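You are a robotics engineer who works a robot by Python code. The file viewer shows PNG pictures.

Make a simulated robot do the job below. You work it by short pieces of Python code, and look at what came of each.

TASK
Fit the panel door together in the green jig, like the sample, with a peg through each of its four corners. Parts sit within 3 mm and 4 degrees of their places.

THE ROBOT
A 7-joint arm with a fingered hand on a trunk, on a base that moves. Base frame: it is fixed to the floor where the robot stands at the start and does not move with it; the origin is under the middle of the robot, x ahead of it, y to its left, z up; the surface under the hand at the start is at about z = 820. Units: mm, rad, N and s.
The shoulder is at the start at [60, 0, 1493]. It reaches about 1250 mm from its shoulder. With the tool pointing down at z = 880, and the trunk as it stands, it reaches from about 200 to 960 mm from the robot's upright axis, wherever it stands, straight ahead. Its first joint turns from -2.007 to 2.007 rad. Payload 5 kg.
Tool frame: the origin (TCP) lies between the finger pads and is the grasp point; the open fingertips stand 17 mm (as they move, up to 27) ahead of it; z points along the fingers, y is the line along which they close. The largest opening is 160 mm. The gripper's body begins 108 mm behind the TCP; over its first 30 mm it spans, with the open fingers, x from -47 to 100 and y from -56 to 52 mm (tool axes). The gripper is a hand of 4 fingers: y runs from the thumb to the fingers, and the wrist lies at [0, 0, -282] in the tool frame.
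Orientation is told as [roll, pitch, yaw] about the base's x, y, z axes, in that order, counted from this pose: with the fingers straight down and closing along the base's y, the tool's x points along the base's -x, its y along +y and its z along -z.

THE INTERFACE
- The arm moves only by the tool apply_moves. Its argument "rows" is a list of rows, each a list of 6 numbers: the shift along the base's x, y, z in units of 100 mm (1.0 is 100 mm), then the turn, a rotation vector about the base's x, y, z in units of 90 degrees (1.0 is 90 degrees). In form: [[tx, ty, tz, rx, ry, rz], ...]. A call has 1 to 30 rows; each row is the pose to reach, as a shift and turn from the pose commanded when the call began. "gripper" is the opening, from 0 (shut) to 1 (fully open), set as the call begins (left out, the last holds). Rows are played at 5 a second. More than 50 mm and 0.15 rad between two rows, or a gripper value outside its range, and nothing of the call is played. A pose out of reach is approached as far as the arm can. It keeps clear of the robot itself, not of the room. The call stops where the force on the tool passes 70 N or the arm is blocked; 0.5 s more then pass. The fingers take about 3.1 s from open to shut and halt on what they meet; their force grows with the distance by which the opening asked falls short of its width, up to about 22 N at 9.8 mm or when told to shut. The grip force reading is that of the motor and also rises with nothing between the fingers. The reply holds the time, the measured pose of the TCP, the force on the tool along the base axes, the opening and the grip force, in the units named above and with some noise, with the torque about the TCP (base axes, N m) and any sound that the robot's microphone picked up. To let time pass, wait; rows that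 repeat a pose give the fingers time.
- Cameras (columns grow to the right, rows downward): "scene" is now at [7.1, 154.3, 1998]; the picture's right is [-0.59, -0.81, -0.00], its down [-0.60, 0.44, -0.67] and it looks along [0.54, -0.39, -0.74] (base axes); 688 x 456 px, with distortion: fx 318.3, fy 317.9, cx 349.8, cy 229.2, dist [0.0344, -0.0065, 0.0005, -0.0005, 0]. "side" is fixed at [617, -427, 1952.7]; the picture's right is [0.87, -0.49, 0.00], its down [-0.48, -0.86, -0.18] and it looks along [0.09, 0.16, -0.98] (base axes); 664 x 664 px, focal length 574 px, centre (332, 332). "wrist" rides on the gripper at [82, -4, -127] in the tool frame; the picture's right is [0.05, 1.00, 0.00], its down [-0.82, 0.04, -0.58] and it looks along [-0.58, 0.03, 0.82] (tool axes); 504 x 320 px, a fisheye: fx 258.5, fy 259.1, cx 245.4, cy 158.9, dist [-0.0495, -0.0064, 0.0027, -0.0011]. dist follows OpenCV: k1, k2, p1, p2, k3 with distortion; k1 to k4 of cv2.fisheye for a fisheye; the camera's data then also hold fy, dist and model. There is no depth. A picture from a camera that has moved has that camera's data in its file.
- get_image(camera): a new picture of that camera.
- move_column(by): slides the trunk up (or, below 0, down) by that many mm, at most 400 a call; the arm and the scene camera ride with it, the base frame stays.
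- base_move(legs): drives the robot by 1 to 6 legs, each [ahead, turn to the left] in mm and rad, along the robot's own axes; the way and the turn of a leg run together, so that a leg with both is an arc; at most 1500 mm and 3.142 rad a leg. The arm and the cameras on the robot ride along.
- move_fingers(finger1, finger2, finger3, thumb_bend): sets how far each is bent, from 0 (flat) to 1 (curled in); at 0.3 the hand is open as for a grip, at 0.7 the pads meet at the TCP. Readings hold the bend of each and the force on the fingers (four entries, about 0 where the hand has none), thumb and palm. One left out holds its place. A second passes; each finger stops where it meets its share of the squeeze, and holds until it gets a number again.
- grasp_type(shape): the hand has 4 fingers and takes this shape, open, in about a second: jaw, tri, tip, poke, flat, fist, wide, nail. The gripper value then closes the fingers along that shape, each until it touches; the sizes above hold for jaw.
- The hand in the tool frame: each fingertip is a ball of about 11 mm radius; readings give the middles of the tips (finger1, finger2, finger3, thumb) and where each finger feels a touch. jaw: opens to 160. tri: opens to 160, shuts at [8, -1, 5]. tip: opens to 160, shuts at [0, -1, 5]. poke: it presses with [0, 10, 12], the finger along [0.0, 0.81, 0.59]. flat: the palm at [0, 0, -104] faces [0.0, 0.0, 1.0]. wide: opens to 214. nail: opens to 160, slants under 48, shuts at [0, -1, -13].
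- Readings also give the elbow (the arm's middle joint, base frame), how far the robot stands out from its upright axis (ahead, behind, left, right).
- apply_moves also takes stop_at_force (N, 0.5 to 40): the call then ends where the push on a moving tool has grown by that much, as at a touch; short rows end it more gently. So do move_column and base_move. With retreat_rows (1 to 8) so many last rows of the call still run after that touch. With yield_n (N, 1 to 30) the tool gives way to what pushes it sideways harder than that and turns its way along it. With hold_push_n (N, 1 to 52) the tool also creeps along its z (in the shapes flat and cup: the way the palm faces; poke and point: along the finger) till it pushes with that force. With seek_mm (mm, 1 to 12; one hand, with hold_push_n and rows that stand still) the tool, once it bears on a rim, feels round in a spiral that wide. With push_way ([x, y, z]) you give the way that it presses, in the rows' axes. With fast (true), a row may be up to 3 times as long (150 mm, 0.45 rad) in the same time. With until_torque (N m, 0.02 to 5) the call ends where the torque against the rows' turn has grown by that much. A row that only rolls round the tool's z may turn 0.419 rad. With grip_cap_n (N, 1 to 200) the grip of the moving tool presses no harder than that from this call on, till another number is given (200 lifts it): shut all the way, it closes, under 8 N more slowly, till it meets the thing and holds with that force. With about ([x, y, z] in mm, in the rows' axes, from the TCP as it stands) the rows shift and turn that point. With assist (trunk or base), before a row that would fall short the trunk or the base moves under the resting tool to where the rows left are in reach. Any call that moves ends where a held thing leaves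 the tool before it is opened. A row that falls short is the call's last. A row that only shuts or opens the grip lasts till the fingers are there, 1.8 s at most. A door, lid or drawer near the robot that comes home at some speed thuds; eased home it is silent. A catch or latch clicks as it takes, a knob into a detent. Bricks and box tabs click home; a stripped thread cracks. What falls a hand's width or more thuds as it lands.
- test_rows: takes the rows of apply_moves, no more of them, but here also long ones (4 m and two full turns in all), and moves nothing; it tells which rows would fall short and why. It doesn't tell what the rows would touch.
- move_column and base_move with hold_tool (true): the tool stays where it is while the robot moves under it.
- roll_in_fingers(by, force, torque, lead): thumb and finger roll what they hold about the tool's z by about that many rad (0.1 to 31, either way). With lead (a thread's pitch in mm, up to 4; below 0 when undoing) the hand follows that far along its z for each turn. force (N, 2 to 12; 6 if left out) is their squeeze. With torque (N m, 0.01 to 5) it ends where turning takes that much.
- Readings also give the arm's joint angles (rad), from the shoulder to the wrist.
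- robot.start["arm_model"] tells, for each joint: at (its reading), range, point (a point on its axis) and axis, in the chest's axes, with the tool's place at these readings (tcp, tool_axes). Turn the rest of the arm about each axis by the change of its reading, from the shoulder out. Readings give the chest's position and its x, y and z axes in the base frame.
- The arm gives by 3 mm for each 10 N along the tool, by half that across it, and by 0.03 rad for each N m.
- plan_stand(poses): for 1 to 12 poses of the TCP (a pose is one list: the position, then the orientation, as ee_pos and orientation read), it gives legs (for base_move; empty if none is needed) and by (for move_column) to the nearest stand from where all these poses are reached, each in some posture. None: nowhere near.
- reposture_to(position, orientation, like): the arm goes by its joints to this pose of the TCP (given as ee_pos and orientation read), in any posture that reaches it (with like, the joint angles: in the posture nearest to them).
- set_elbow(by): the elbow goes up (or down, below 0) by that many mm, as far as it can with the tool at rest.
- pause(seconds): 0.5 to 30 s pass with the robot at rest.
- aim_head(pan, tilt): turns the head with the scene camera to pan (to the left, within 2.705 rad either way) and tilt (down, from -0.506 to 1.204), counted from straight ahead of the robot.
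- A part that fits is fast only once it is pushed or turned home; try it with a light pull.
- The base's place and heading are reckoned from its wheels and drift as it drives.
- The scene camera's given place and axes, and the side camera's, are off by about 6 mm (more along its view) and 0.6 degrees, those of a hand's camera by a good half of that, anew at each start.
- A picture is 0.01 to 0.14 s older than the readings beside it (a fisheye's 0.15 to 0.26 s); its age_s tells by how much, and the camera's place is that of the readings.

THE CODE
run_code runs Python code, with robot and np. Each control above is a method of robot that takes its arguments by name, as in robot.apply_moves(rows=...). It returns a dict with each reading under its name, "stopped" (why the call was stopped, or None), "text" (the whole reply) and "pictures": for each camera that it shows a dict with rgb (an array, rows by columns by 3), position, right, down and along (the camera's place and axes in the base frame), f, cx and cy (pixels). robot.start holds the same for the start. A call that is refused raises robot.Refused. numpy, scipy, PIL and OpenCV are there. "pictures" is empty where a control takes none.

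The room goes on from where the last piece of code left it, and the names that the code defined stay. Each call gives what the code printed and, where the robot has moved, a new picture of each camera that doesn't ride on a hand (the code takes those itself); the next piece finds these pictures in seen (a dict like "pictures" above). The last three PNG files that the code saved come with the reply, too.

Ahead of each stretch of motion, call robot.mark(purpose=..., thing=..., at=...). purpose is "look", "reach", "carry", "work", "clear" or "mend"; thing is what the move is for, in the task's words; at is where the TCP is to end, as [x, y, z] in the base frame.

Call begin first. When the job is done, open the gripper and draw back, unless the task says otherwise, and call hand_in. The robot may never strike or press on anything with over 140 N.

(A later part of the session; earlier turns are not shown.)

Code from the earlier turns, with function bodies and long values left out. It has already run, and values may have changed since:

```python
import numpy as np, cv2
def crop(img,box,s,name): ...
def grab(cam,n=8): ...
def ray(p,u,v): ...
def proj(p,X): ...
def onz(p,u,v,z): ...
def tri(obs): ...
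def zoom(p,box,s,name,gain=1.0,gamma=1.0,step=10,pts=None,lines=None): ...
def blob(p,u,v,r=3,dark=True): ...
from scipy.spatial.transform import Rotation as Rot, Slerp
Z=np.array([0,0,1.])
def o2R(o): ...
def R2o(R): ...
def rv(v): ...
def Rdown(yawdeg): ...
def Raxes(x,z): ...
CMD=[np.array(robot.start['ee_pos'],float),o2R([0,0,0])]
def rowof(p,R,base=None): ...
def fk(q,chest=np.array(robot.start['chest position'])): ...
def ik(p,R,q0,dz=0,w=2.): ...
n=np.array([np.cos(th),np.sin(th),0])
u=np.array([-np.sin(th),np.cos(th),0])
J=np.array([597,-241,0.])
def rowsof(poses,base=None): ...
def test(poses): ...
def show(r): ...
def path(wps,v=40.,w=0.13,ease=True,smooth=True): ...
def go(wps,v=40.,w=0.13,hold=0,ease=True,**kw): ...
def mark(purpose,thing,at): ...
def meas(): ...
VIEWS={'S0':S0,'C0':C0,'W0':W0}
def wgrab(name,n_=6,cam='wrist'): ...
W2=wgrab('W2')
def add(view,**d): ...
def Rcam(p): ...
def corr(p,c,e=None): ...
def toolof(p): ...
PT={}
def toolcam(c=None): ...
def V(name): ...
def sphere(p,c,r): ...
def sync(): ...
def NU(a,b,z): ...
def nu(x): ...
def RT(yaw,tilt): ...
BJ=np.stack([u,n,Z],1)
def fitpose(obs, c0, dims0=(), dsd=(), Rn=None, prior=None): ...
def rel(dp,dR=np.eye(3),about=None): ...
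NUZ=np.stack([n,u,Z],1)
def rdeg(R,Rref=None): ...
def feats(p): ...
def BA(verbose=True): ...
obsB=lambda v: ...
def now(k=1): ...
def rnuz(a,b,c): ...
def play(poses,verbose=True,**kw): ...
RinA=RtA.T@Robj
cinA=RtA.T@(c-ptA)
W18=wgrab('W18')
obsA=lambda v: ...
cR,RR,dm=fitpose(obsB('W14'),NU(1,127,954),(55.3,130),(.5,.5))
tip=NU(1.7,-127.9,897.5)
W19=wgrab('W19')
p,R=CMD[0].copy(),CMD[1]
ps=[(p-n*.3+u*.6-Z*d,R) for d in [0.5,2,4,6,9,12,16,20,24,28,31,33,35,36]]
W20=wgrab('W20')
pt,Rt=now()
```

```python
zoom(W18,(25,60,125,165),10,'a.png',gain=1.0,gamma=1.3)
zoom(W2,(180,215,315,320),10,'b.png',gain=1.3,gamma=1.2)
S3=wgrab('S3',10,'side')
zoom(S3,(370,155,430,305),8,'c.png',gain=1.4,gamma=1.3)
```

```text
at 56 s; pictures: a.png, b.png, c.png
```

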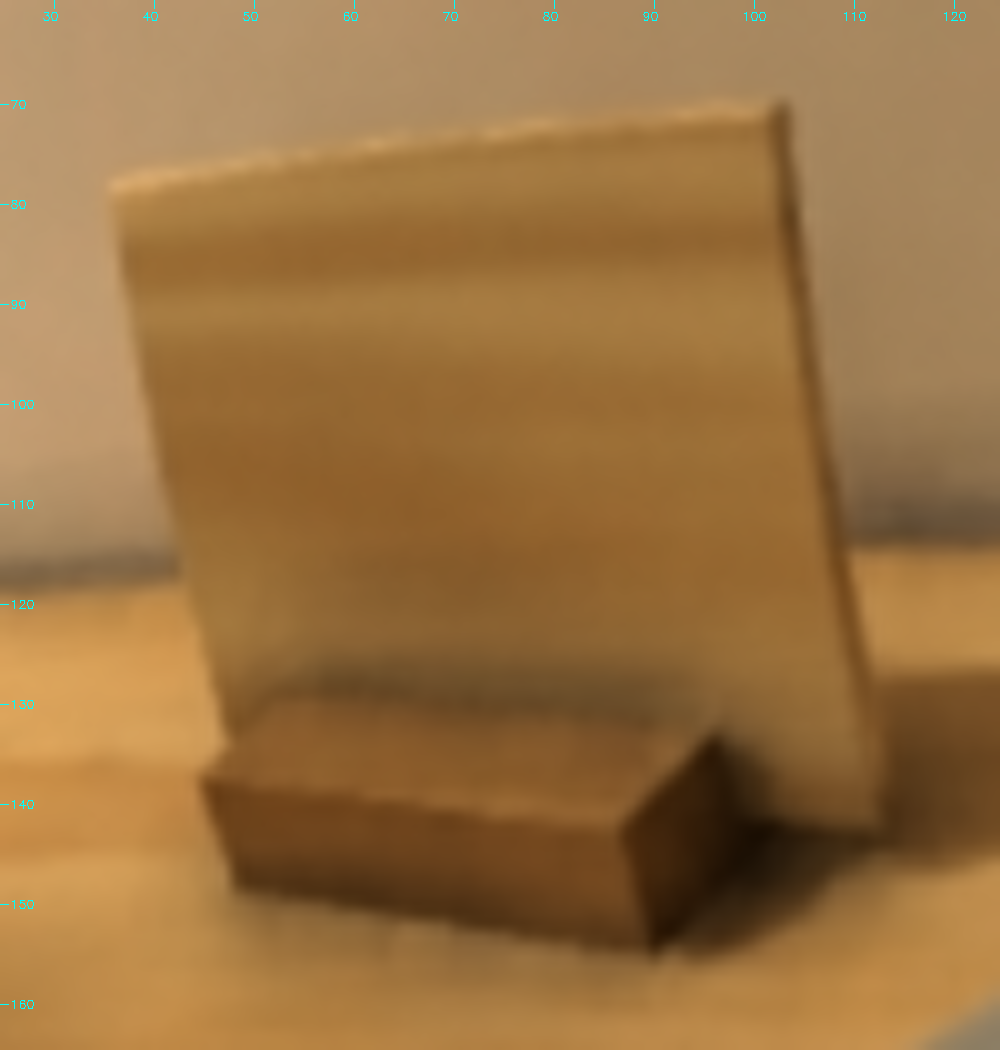

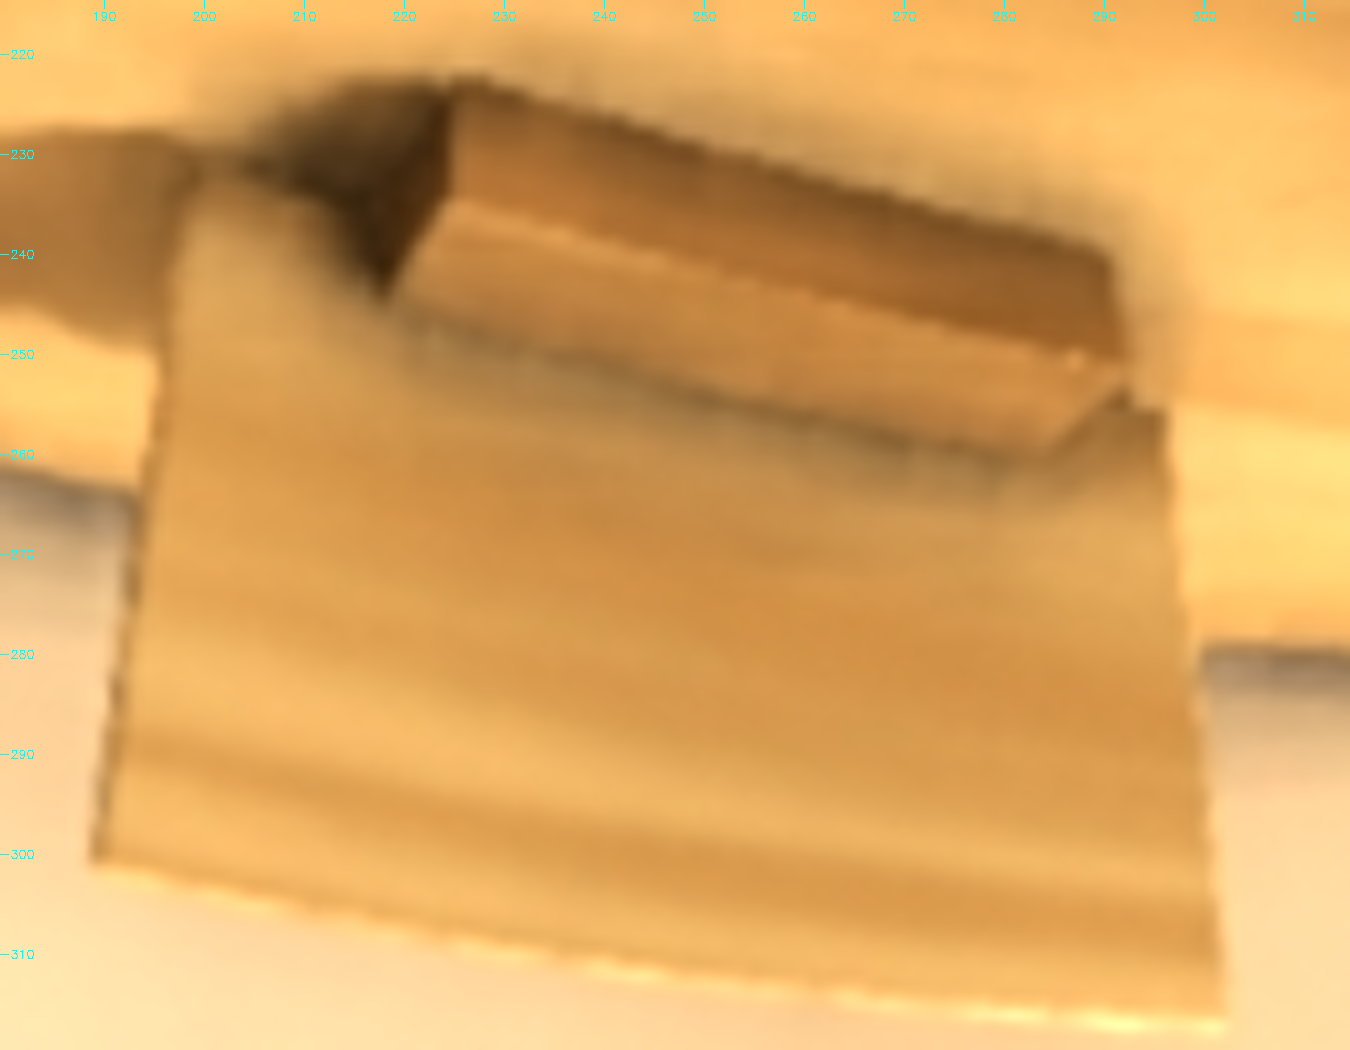

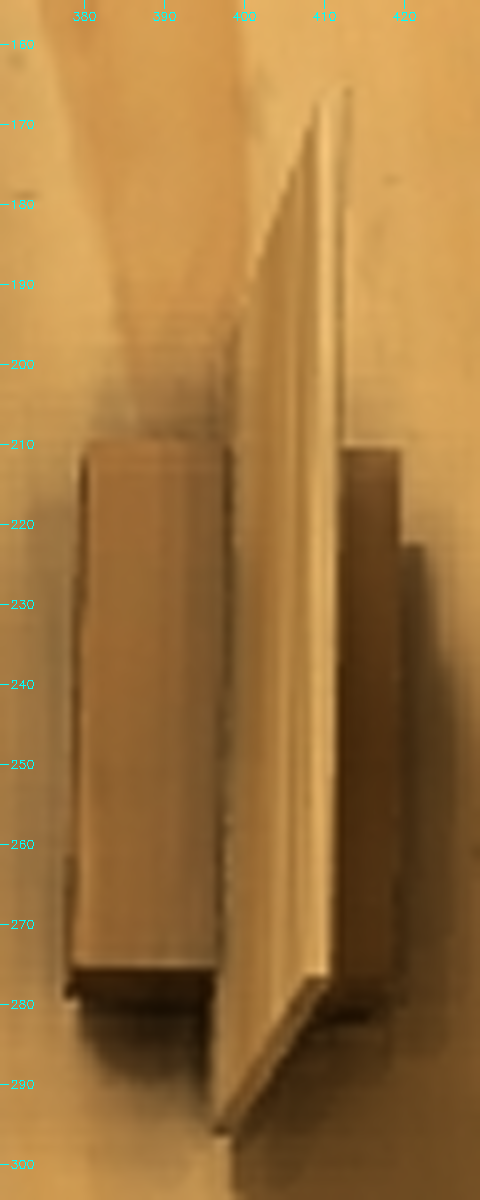

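```python
add('W18',PL=(35.6,78.7),PR=(101.6,71),PRb=(111.8,143),K1=(86.7,142.7),K2=(44.8,137.5))
add('W2',PL=(302.2,316.2),PR=(190,301),PRb=(199.8,231.5),PLb=(296,255.6),K1=(224.6,234.7),K2=(292.4,251))
add('S0',PL=(409.4,166),PR=(407.7,276),PRb=(395.9,296.4),K1=(379,275.4),K2=(380.6,209.3))
add('C0',PL=(255.2,227.2),PR=(304.6,224.2))
add('W20',s3=(294.7,294.3),s4=(281.8,215.8),hR=(236.6,238.3))
BA()
for k in ['PL','PR','PRb','K1','K2','hL','hR']: print(k,nu(PT[k]),PT[k])
print('PLb',nu(onz(V('W2'),296,255.6,820)))
d=PT['PL']-PT['PR'];print(np.linalg.norm(d),np.degrees(np.arctan2(d[1],d[0])))
```

```text
C0 rms 0.20 []
S0 rms 0.23 []
S1 rms 0.16 []
W0 rms 0.18 []
W1 rms 0.24 []
W10 rms 0.16 []
W12 rms 0.31 [('Lb', [0.2, -0.8])]
W13 rms 0.27 []
W14 rms 0.52 [('s1', [-0.7, 1.0])]
W15 rms 0.77 [('s1', [0.1, -2.1])]
W18 rms 0.30 [('PRb', [0.8, -0.1])]
W2 rms 0.25 [('s2', [0.4, 1.1])]
W20 rms 0.27 []
W3 rms 0.20 []
W4 rms 0.23 []
W5 rms 0.48 []
W6 rms 0.37 [('s1', [0.3, -0.8])]
W7 rms 0.32 [('s1', [-0.8, 0.3])]
W8 rms 0.45 [('s1', [-0.1, 0.8])]
{'wrist': array([-0.7, -1.3,  3.2, -1.1,  1.9,  9.6]), 'side': array([ 1.8, -1.9, -1.9,  0.2, -1.4, -5.2]), 'scene': array([ -0.1,   1.1, -13.8,  -6.3,   9.7,  -6.6])}
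sd [0.3 0.4 0.5 1.5 1.  1. ]
PL [280.3 321.2 971.3] [983.7 -61.6 971.3]
PR [253.9 112.2 972. ] [ 874.6 -241.7  972. ]
PRb [247.6 112.7 830.4] [ 869.1 -238.8  830.4]
K1 [216.7 153.2 849.7] [ 857.3 -189.2  849.7]
K2 [234.3 291.5 849.1] [929.6 -70.  849.1]
hL [ -8.9 123.  874. ] [ 638.9 -125.1  874. ]
hR [  -8.3 -127.2  873.8] [ 537.6 -353.8  873.8]
PLb [288.1 329.5 820. ]
210.5838945238113 58.81874688871638
at 56 s; pictures: none, as the robot has not moved
```

```python
dP=np.array([np.cos(np.radians(58.8)),np.sin(np.radians(58.8)),0]);nP=np.cross(dP,Z)
cP=(PT['PL']+PT['PR'])/2+nP*3
RP=Rdown(-121.2)
gP=cP+dP*38;gP[2]=946;gP+=nP*(-1.1+1.0)
CMD[0],CMD[1]=now();p,R=CMD[0].copy(),CMD[1]
wps=[(p-n*42+Z*6,RT(-204,84)),(NU(-62,-115,1040),RT(-190,58)),(NU(-10,-40,1125),RT(-160,28)),(NU(150,130,1090),RT(-130,5)),(gP+Z*72,RP)]
test(path(wps)[::2]+[(gP,RP)])
```

```text
every row is in reach
at 56 s; pictures: scene, side
```

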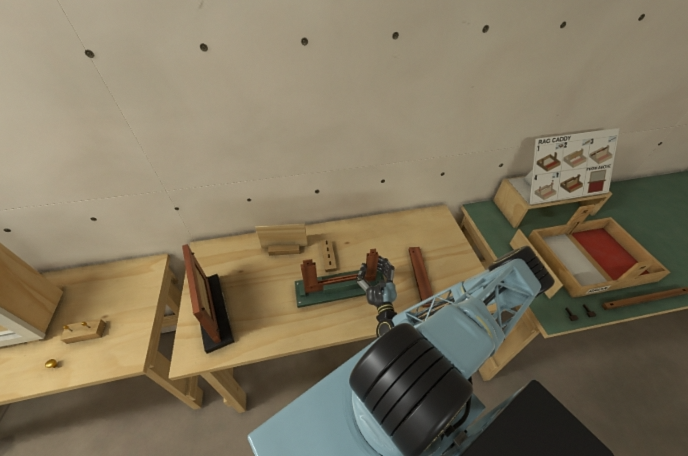

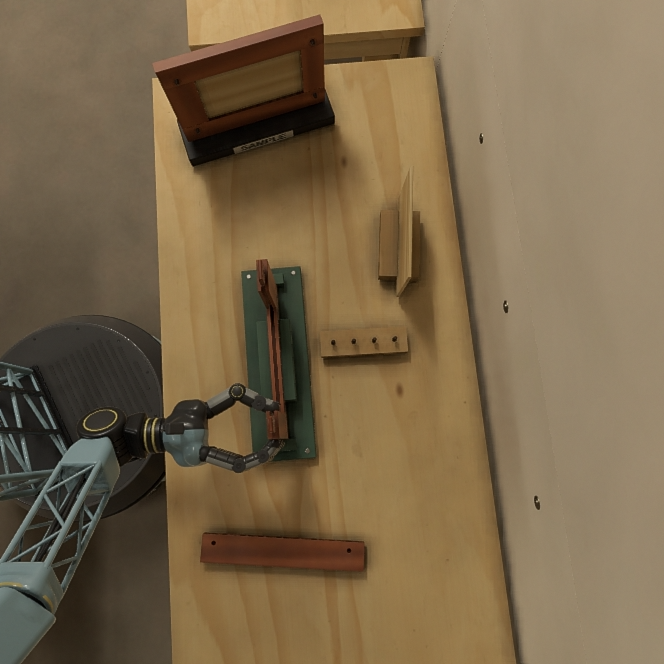

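```python
def handpts(w):
    P=[];h=w/2+12
    for x in (30,0,-30):
        for a,b in [((x,h,6),(x,h+14,-20)),((x,h+14,-20),(x,max(62,h+25),-50)),((x,max(62,h+25),-50),(x,45,-110))]:
            P+=[np.array(a)+(np.array(b)-a)*t for t in np.linspace(0,1,4)]
    for a,b in [((0,-h,4),(0,-h-10,-25)),((0,-h-10,-25),(0,-max(66,h+25),-60)),((0,-max(66,h+25),-60),(0,-40,-115))]:
        P+=[np.array(a)+(np.array(b)-a)*t for t in np.linspace(0,1,4)]
    P+=[np.array([x,y,z]) for x in (-36,0,36) for y in (-42,0,40) for z in (-120,-170)]+[np.array([90,y,-130]) for y in (-15,10)]
    return np.array(P)
BOX={'railA':((-9,12),(-150,-105),(888,1048)),'railB':((-9,12),(95,151),(888,1048)),'stile':((-9,12),(-150,151),(838,888)),'plate':((-60,62),(-190,190),(820,839)),'table':((-228,392),(-700,645),(700,820))}
def clear(poses,w,pts=None,rad=12,boxes=None):
    out={}
    for i,(p,R) in enumerate(poses):
        Q=((handpts(w) if pts is None else pts)@R.T+p-J)@NUZ
        for k,b in (boxes or BOX).items():
            b=np.array(b,float);d=np.linalg.norm(np.maximum(0,np.maximum(b[:,0]-Q,Q-b[:,1])),axis=1).min()-rad
            if k not in out or d<out[k][0]: out[k]=(round(float(d),1),i)
    print(out)
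wps=[(p-n*44+Z*6,RT(-204,84)),(NU(-68,-112,1045),RT(-190,58)),(NU(-20,-40,1130),RT(-160,28)),(NU(150,130,1095),RT(-130,5)),(gP+Z*72,RP)]
ps=path(wps,v=38,w=.13);clear(ps[1:],68)
mark('clear','narrow rail',p-n*44)
r=play([(p,R)]*3,gripper=0.42)
mark('reach','panel',gP)
r=play(ps+[ps[-1]]*2)
W21=wgrab('W21');zoom(W21,(0,0,504,320),3,'a.png',step=20,gain=1.1,gamma=1)
```

```text
{'railA': (22.3, 3), 'railB': (46.6, 13), 'stile': (55.1, 0), 'plate': (88.5, 0), 'table': (107.5, 0)}
t 57.7 stop None pos [540.0, -357.8, 954.5] ori [1.65, 1.561, -1.934] F [-0.2, -0.2, 0.0] T [0.03, -0.04, -0.01] w 67.2 gf 0.1
  q [1.496, 1.843, 0.431, 1.908, -1.014, -1.497, 0.82] ff [0.1, 0.1, 0.0, 0.0, 0.1, 0.0] chest [-0.1, -1.2, 1488.8]
   ['mean force: [-0.08, -0.25, 0.9]', "joints allow a turn about the tool's z of: [0.698, -4.363]"]
t 63.5 stop None pos [951.2, -121.2, 1017.8] ori [0.005, -0.001, -2.111] F [0.1, 0.1, 0.3] T [-0.01, -0.03, -0.02] w 67.3 gf 0.0
  q [0.021, 1.414, -0.304, 0.798, 0.363, 0.969, 0.258] ff [0.0, 0.0, 0.1, 0.0, 0.1, 0.1] chest [-0.9, -0.1, 1489.5]
   ['mean force: [0.78, 0.35, -0.14]', "joints allow a turn about the tool's z of: [2.967, -3.665]"]
at 63 s; pictures: scene, side, a.png
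```

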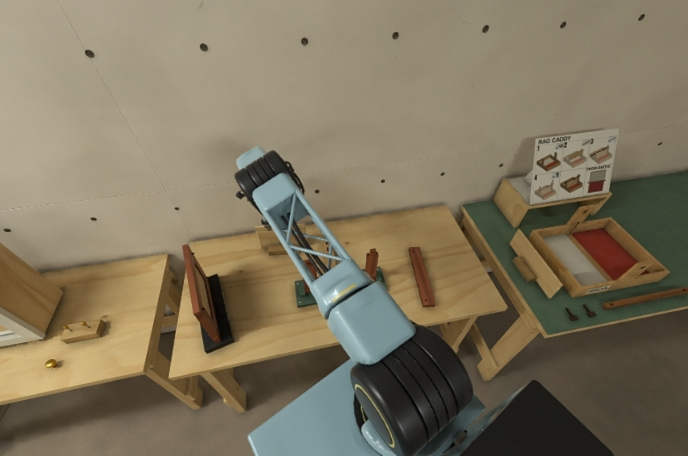

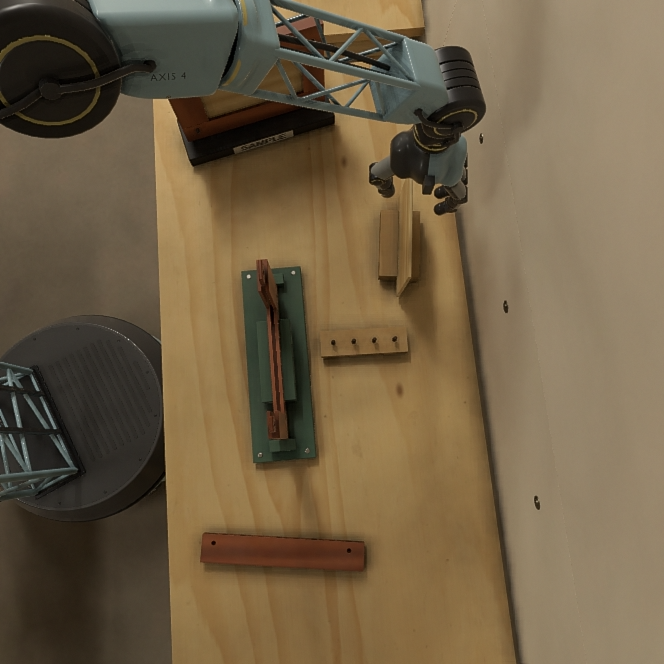

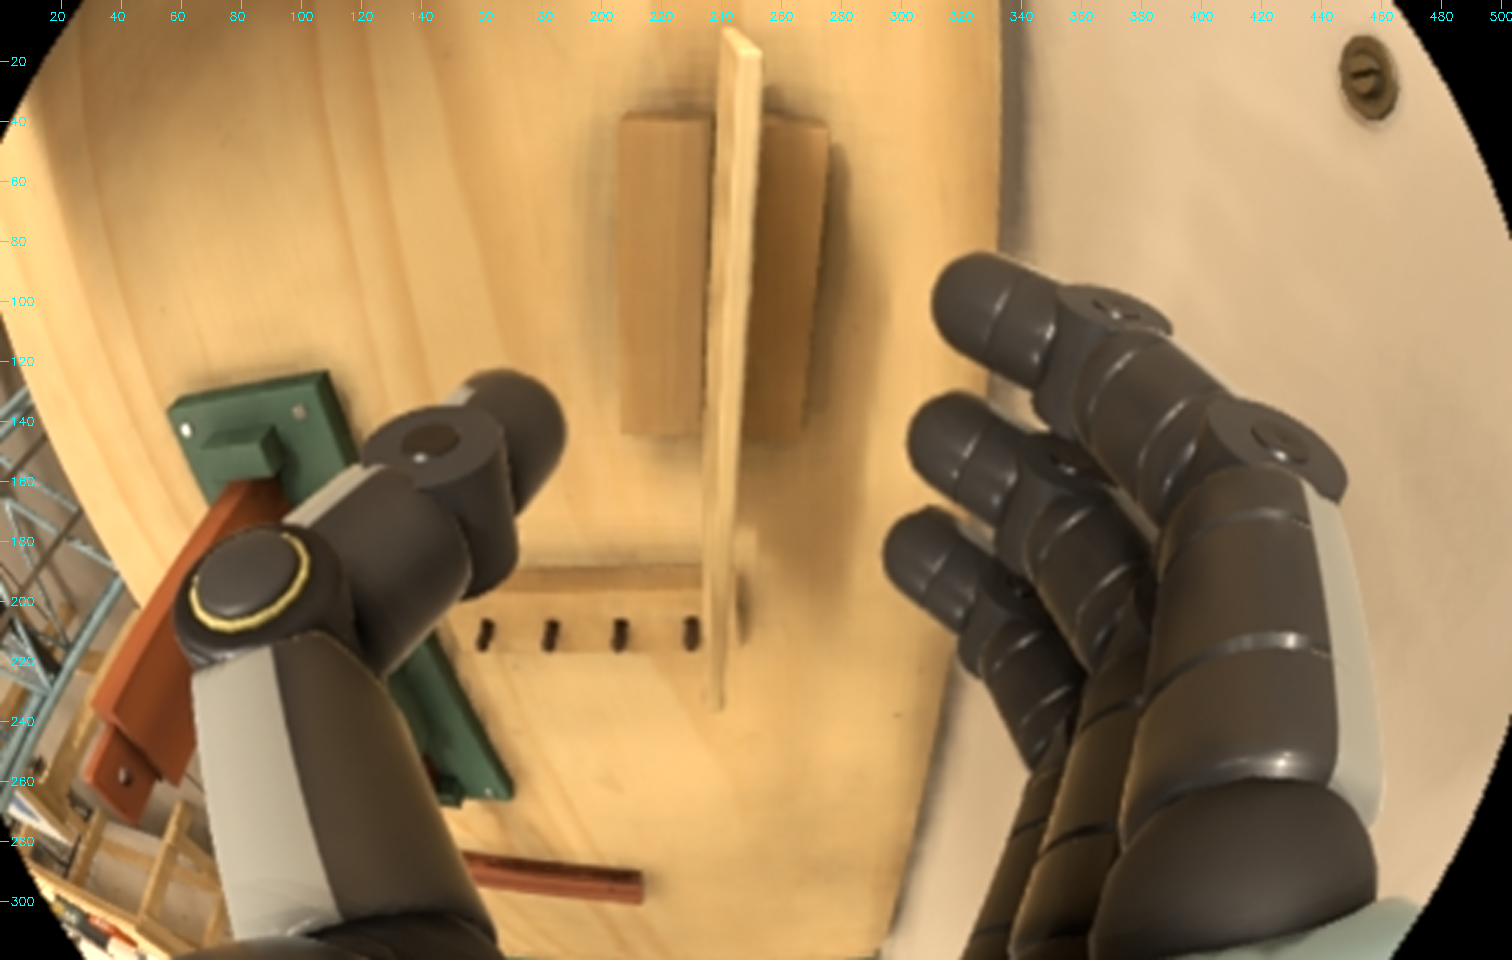

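```python
add('W21',s1=blob(W21,61.7,143,4,False),s2=blob(W21,99.5,136.7,4,False),PL=(245.3,16.5),PR=(235.3,236))
BA(False)
w=V('W21');e=np.array([onz(w,*uv,971.7) for uv in [(245.3,16.5),(253.7,17),(235.3,236),(240.6,236)]]);print(e,PT['PL'],PT['PR'])
a,b=e[:2].mean(0),e[2:].mean(0);d=a-b;Lp=np.linalg.norm(d);dP=d/Lp;nP=np.cross(dP,Z);yP=np.degrees(np.arctan2(d[1],d[0]));print(Lp,yP)
cP=(a+b)/2;RP=Rdown(yP-180);gP=cP+dP*38;gP[2]=946;gP+=nP*(-1.3+1.2)
pt,Rt=now();e_=CMD[0]-pt;eR=CMD[1]@Rt.T;print(e_,gP)
r=go([(gP+e_+Z*40,eR@RP),(gP+e_,eR@RP)],v=24,gripper=0.2)
print(now()[0]-gP)
r=play([(CMD[0],CMD[1])]*8,gripper=0.0);print(r['fingertips'])
W22=wgrab('W22');zoom(W22,(150,0,340,300),4,'a.png',step=20,gain=1.1,gamma=1)
```

```text
[[ 984.6  -59.4  971.7]
 [ 989.1  -62.2  971.7]
 [ 874.6 -240.6  971.7]
 [ 879.6 -243.3  971.7]] [984.6 -59.8 970.1] [ 874.7 -241.   971.5]
211.79614445464196 58.79085202150389
[0.5 0.4 0.1] [ 951.6 -118.8  946. ]
t 64.7 stop None pos [952.7, -118.1, 946.5] ori [0.002, -0.001, -2.119] F [0.3, -0.3, -0.3] T [0.0, -0.01, 0.02] w 34.7 gf 8.3
  q [0.037, 1.553, -0.297, 0.656, 0.361, 0.963, 0.295] ff [0.0, 0.0, 0.0, 0.0, 0.1, 0.0] chest [-0.7, -0.2, 1489.5]
   ["joints allow a turn about the tool's z of: [2.793, -3.491]"]
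[ 0.7  2.  -1.2]
t 67.6 stop None pos [952.9, -118.4, 946.1] ori [0.003, -0.003, -2.119] F [-0.1, -0.2, 0.6] T [-0.08, 0.01, 0.04] w 1.7 gf 21.7
  q [0.035, 1.553, -0.297, 0.658, 0.36, 0.96, 0.295] ff [6.8, 5.2, 8.2, 0.0, 19.9, 0.1] chest [-0.5, -0.4, 1489.5]
   ['mean force: [0.1, -0.22, 0.06]', 'touch: [[29.6, 1.3, 5.5], [0.0, 1.5, 5.0], [-30.9, 0.8, 6.2], [-0.2, -5.2, 4.1]]', "joints allow a turn about the tool's z of: [2.793, -3.491]"]
[[29.7, 10.2, 5.9], [0.5, 8.9, 5.8], [-29.7, 8.4, 6.3], [0.1, -14.8, 3.5]]
at 68 s; pictures: scene, side, a.png
```

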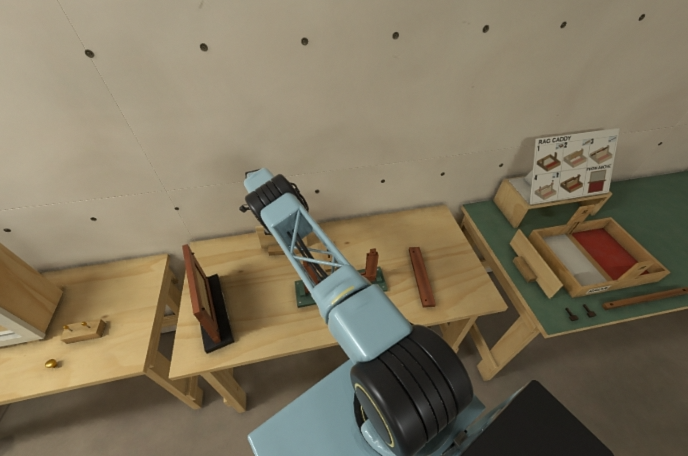

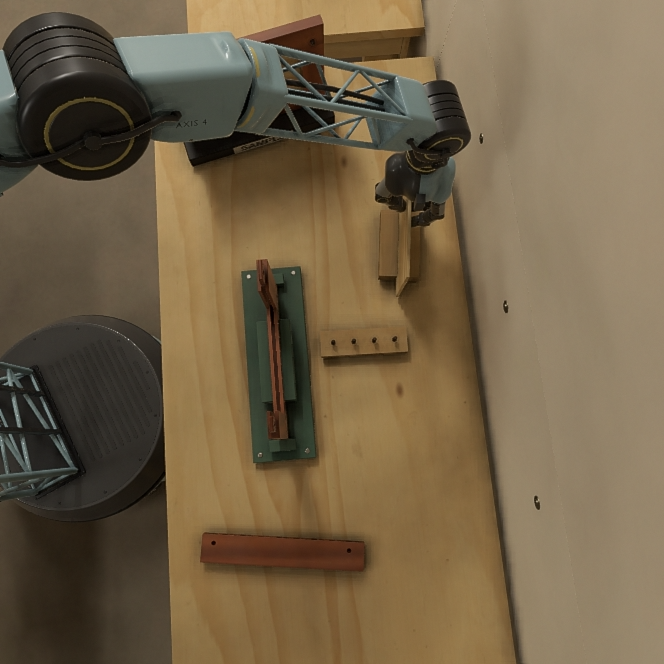

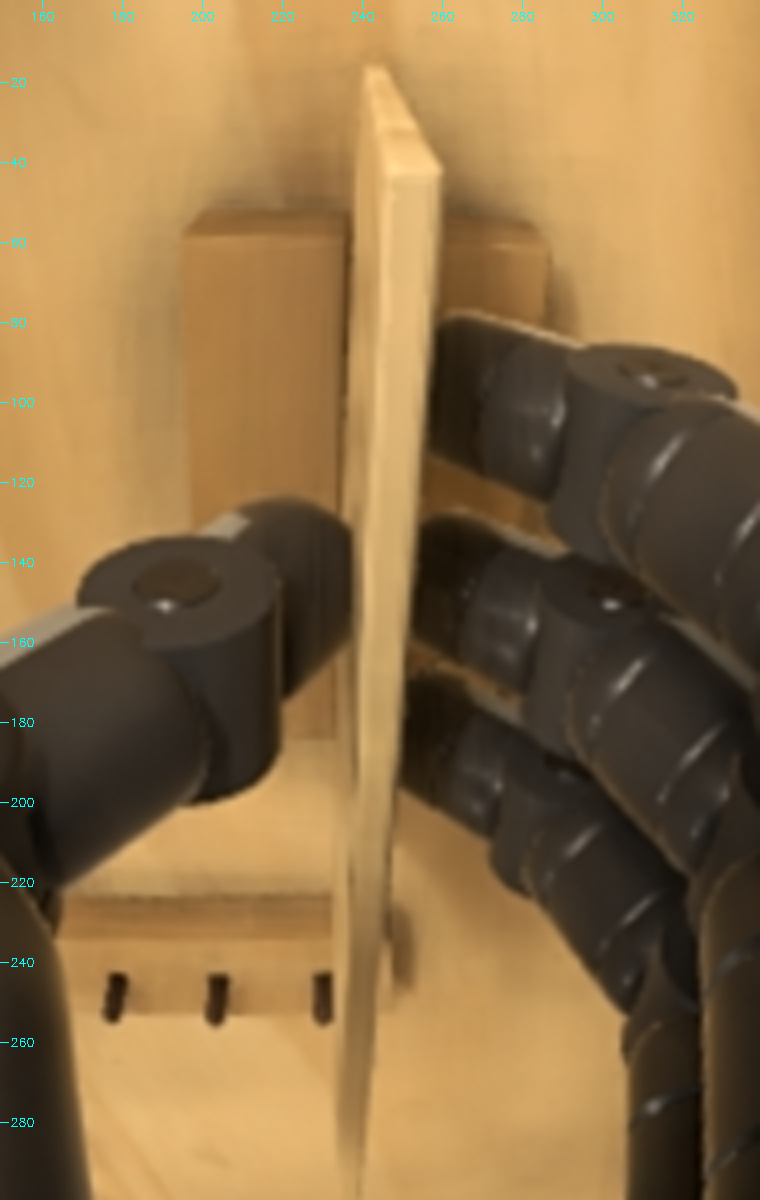

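```python
pt,Rt=now();p,R=CMD[0].copy(),CMD[1]
up=Z*np.cos(.04)+nP*np.sin(.04)
RPd=rnuz(0,-2.3,0)@RT(-114,0)
tg=NU(1.0+1.3+4.7+0,-5+39,1178)
tg=NU(2.5,-5+39,1178)
mark('carry','panel',NU(2.5,34,998))
ps=[(p+up*d,R) for d in (5,14,28)];c0=CMD[0];CMD[0]=ps[-1][0]
ps+=path([(p+up*80-n*8,R),(NU(170,175,1140),rnuz(0,-1,0)@RT(-118,0)),(NU(50,65,1190),RPd),(tg,RPd)],v=35);CMD[0]=c0
ps+=[ps[-1]]*2
panpts=np.array([[x,0,116] for x in np.linspace(-146,68,12)])
clear(ps,6,panpts,3);test(ps[::2])
r=play(ps)
W23=wgrab('W23');zoom(W23,(150,0,340,300),4,'a.png',step=20,gain=1.1,gamma=1)
S4=wgrab('S4',10,'side');zoom(S4,(220,220,320,470),5,'b.png',gain=1.5,gamma=.85)
```

```text
{'railA': (11.1, 18), 'railB': (11.1, 18), 'stile': (171.1, 18), 'plate': (189.0, 6), 'table': (11.6, 0)}
every row is in reach
t 71.6 stop None pos [612.2, -212.9, 1178.5] ori [0.041, -0.001, -1.989] F [-0.2, -0.3, -0.5] T [0.04, -0.01, -0.03] w 1.2 gf 22.2
  q [0.18, 0.677, -0.227, 2.028, 0.337, 0.429, -0.243] ff [7.7, 4.7, 8.0, 0.0, 20.4, 0.0] chest [0.5, -1.1, 1489.1]
   ['mean force: [-0.56, -0.28, -1.03]', 'touch: [[30.2, 1.4, 5.0], [0.0, 0.8, 4.8], [-29.4, 0.1, 6.2], [-0.5, -5.0, 4.3]]', "joints allow a turn about the tool's z of: [4.014, -4.014]"]
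at 72 s; pictures: scene, side, a.png, b.png
```

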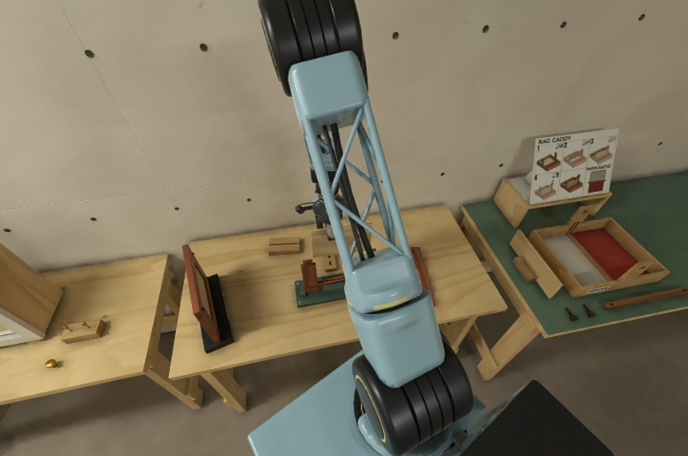

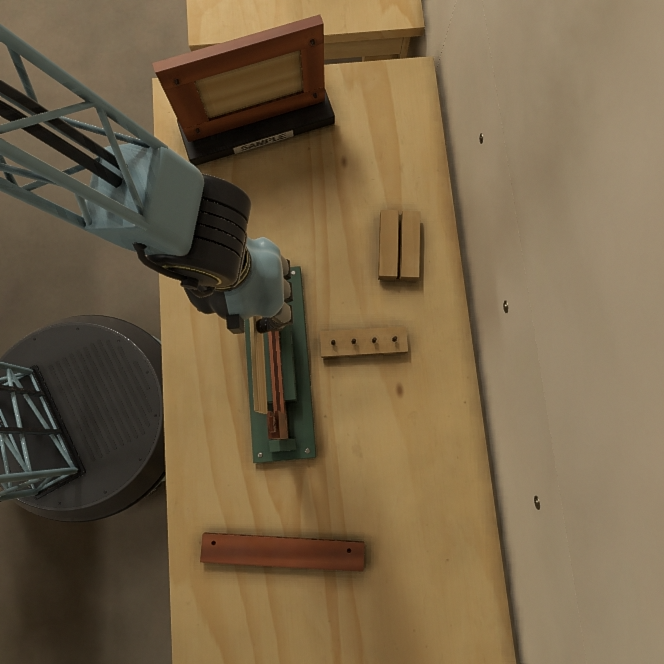

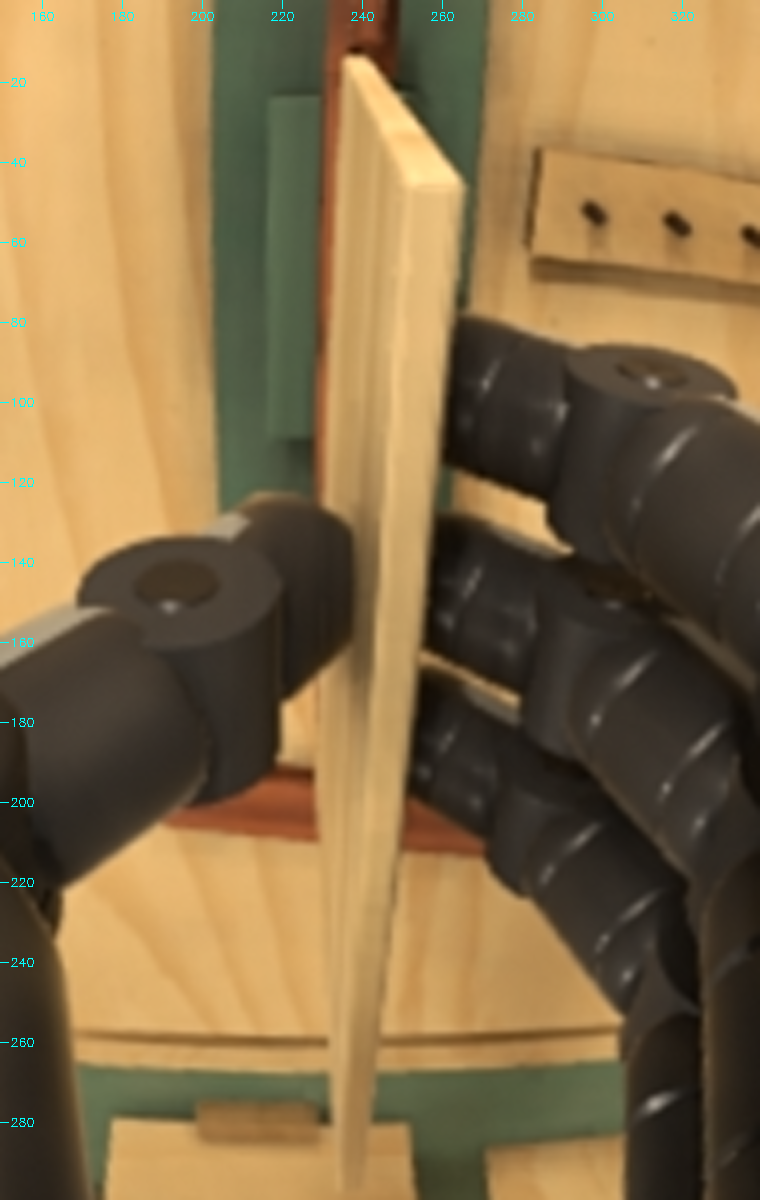

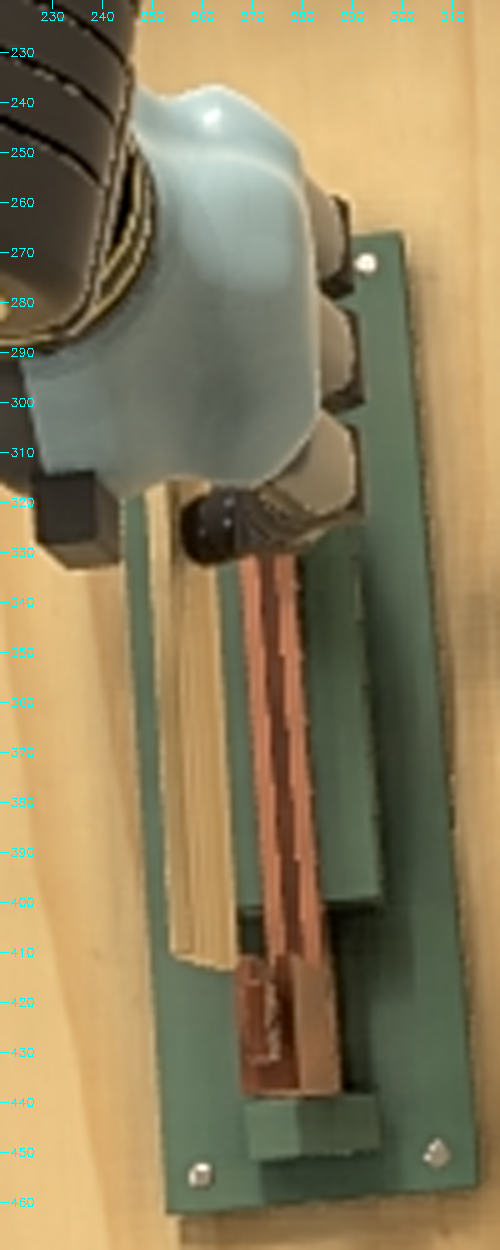

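```python
zoom(W23,(215,0,285,70),14,'a.png',gain=1.2,gamma=1,step=5)
zoom(W23,(205,150,275,320),7,'b.png',gain=1.1,gamma=1.3)
zoom(S4,(245,395,300,450),18,'c.png',gain=1.7,gamma=.85,step=5)
```

```text
at 72 s; pictures: a.png, b.png, c.png
```

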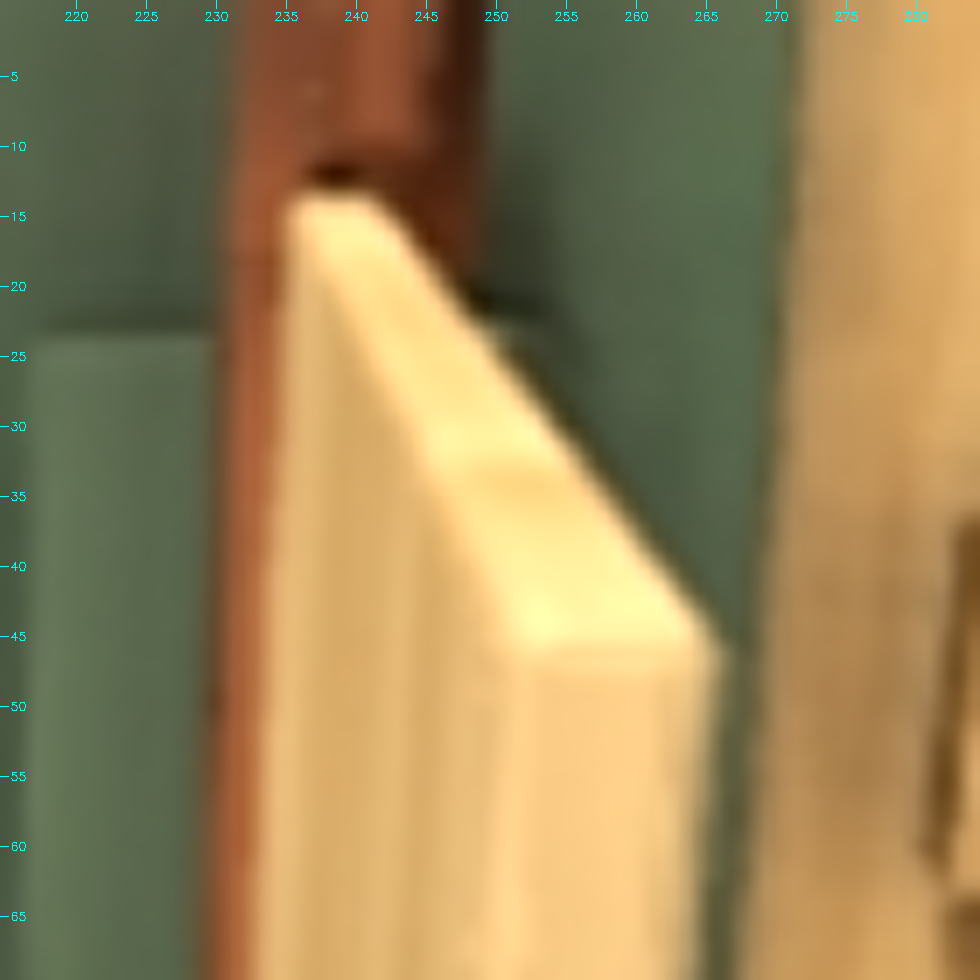

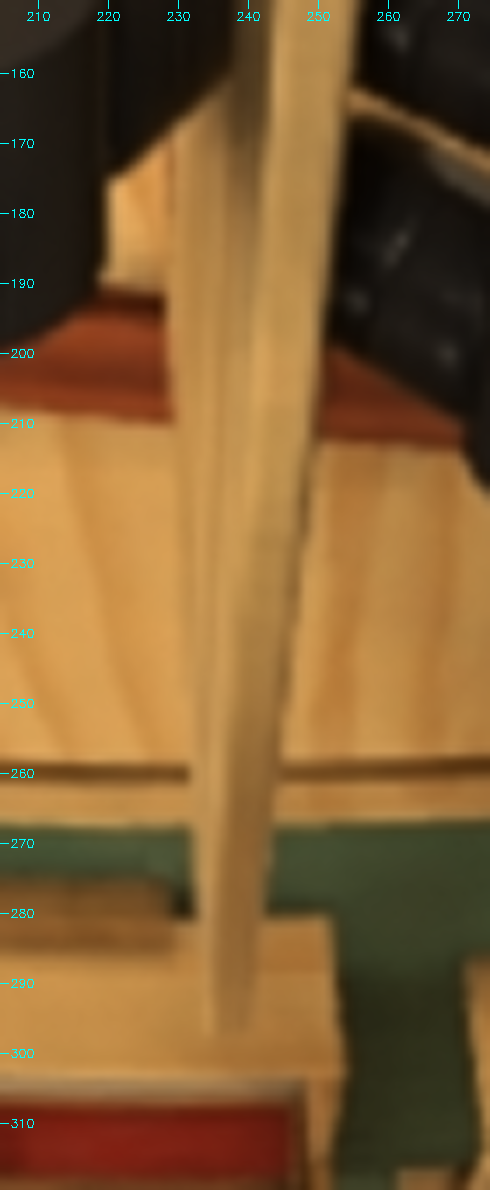

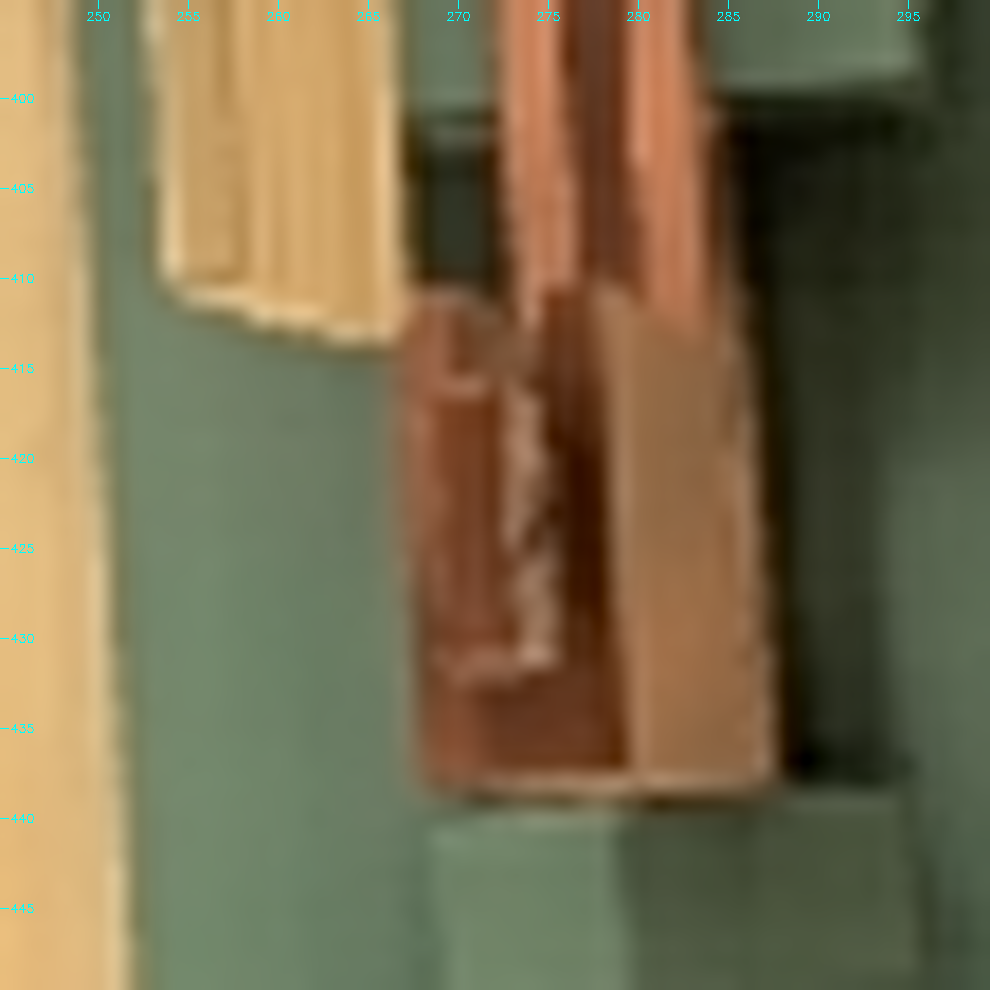

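```python
T=2.9
obs=[('W23',lambda W,H:(W/2,-T,H/2),(250.6,46.8)),('W23',lambda W,H:(W/2,T,H/2),(266,46.8)),('W23',lambda W,H:(W/2,-T,-H/2),(235.2,13.5)),('W23',lambda W,H:(W/2,T,-H/2),(241.6,13.5)),
('W23',lambda W,H:(-W/2,-T,H/2),(234.5,297.5)),('W23',lambda W,H:(-W/2,T,H/2),(240.3,297.5)),('W23',lambda W,H:(-W/2,-T,-H/2),(228,188)),
('S4',lambda W,H:(-W/2,-T,H/2),(253.7,410.5)),('S4',lambda W,H:(-W/2,T,H/2),(258.2,410.3)),('S4',lambda W,H:(-W/2,T,-H/2),(267.5,413.7))]
cQ,RQ,dm=fitpose(obs[:6]+obs[7:],NU(0,-5,1130),(212,142),(1,1.5))
print(proj(V('W23'),cQ+RQ@BJ@np.array([-dm[0]/2,-T,-dm[1]/2])))
pt,Rt=toolof(W23);print('tool',nu(pt),rdeg(Rt,RT(-114,0)));cinP=Rt.T@(cQ-pt);RinP=Rt.T@RQ;print(cinP)
for a in (1,-1):
    for c in (1,-1): print(a,c,nu(cQ+RQ@BJ@np.array([a*dm[0]/2,0,c*dm[1]/2])))
s=V('S4');print('railA top',[nu(onz(s,*uv,1018)) for uv in [(266.2,410.6),(278,410.2),(268,438.6),(279.8,438)]])
w=V('W23');print('railB',[nu(onz(w,*uv,1018)) for uv in [(232.3,0),(249.8,0),(231,17),(248.6,18),(238.5,11)]])
add('W23');
print('block',[nu(onz(w,*uv,868)) for uv in [(216.5,23.7)]])
# rail B top from the side camera while the hand was away
S5=dict(S3);VIEWS['S5']=S5;zoom(S3,(245,250,290,315),16,'a.png',gain=1.7,gamma=.85,step=5)
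```

```text
res px [-0.3, -0.6, 0.3, 0.3, -0.1, 0.3, 0.1, 0.6, -0.6, 0.2, -0.3, -0.0, 0.7, 0.5, 0.7, 0.3, -0.1, -1.5]
centre nu [  -0.2   -4.9 1131.4] rot about n,u,z deg [2.02, 1.69, -0.65] dims [213.9 143.9] sd [0.1 0.2 0.8 1.6 1.5 1.  0.3 1.4]
[[228.5 192.1]]
tool [   3.1   34.9 1176.8] [0.11, -2.44, 0.06]
[-40.   -5.3  45.2]
1 1 [   3.2   99.4 1207. ]
1 -1 [  -1.   104.5 1063.3]
-1 1 [   0.7 -114.4 1199.5]
-1 -1 [  -3.6 -109.3 1055.8]
railA top [array([  -6.3, -104.5, 1018. ]), array([  12.7, -105.5, 1018. ]), array([  -6.3, -149.2, 1018. ]), array([  12.6, -149.9, 1018. ])]
railB [array([  -7. ,  118.2, 1018. ]), array([  11.3,  118.9, 1018. ]), array([  -7.6,   98.6, 1018. ]), array([  11. ,   98.1, 1018. ]), array([   0. ,  105.7, 1018. ])]
block [array([-31.3,  77.5, 868. ])]
at 72 s; pictures: a.png
```

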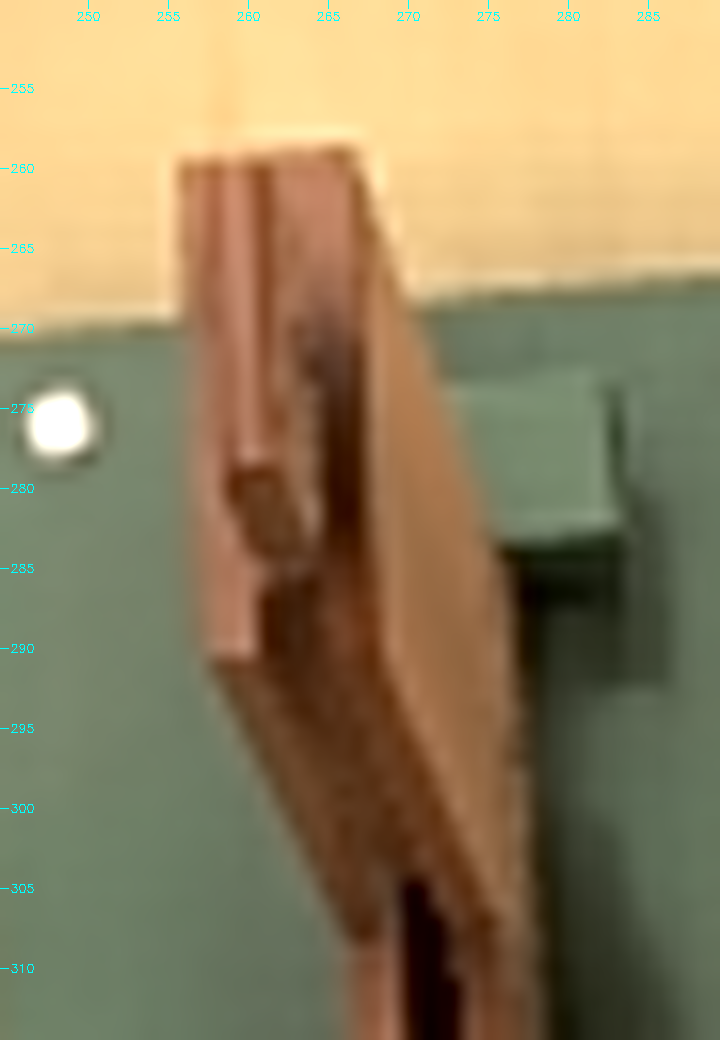

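```python
s=V('S3');print('railB top',[nu(onz(s,*uv,1018)) for uv in [(255.4,259.4),(266.8,258.7),(257.3,290.8),(268.8,290.5)]])
Rw=rnuz(.6,0,.25);dR=Rw@RQ.T
c1=NU(2.3,-4.6,1054+72);c2=NU(2.3,-4.6,1024+72)
mark('carry','panel',NU(2.5,34,998))
a=rel(c1-cQ,dR,cQ);b=rel(c2-cQ,dR,cQ)
h=rel((c1-cQ)*.5,rv(Rot.from_matrix(dR).as_rotvec()*.5),cQ)
r=play([h,a,(a[0]-Z*3,a[1]),(a[0]-Z*10,a[1]),(a[0]-Z*18,a[1]),(a[0]-Z*26,a[1]),b,b,b],stop_at_force=3)
W24=wgrab('W24');S6=wgrab('S6',10,'side')
zoom(W24,(215,0,285,70),14,'a.png',gain=1.2,gamma=1,step=5)
zoom(W24,(205,150,275,320),7,'b.png',gain=1.2,gamma=1.1)
zoom(S6,(245,395,300,450),18,'c.png',gain=1.7,gamma=.85,step=5)
```

```text
railB top [array([  -8.5,  151.4, 1018. ]), array([  10.9,  151.1, 1018. ]), array([  -8.6,   96.2, 1018. ]), array([  10.7,   95.1, 1018. ])]
t 73.9 stop None pos [615.8, -211.2, 1142.2] ori [0.072, -0.025, -1.973] F [0.6, 1.2, -2.1] T [0.07, -0.05, 0.01] w 1.2 gf 21.9
  q [0.18, 0.737, -0.204, 2.039, 0.342, 0.325, -0.248] ff [7.6, 4.7, 8.3, 0.0, 20.6, 0.0] chest [0.4, -0.8, 1489.1]
   ['mean force: [-0.19, 0.4, -0.91]', 'touch: [[30.3, 1.9, 4.9], [-0.5, 1.5, 5.2], [-29.6, 0.0, 6.1], [-0.2, -5.0, 4.2]]', "joints allow a turn about the tool's z of: [4.014, -4.014]"]
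at 74 s; pictures: scene, side, a.png, b.png, c.png
```

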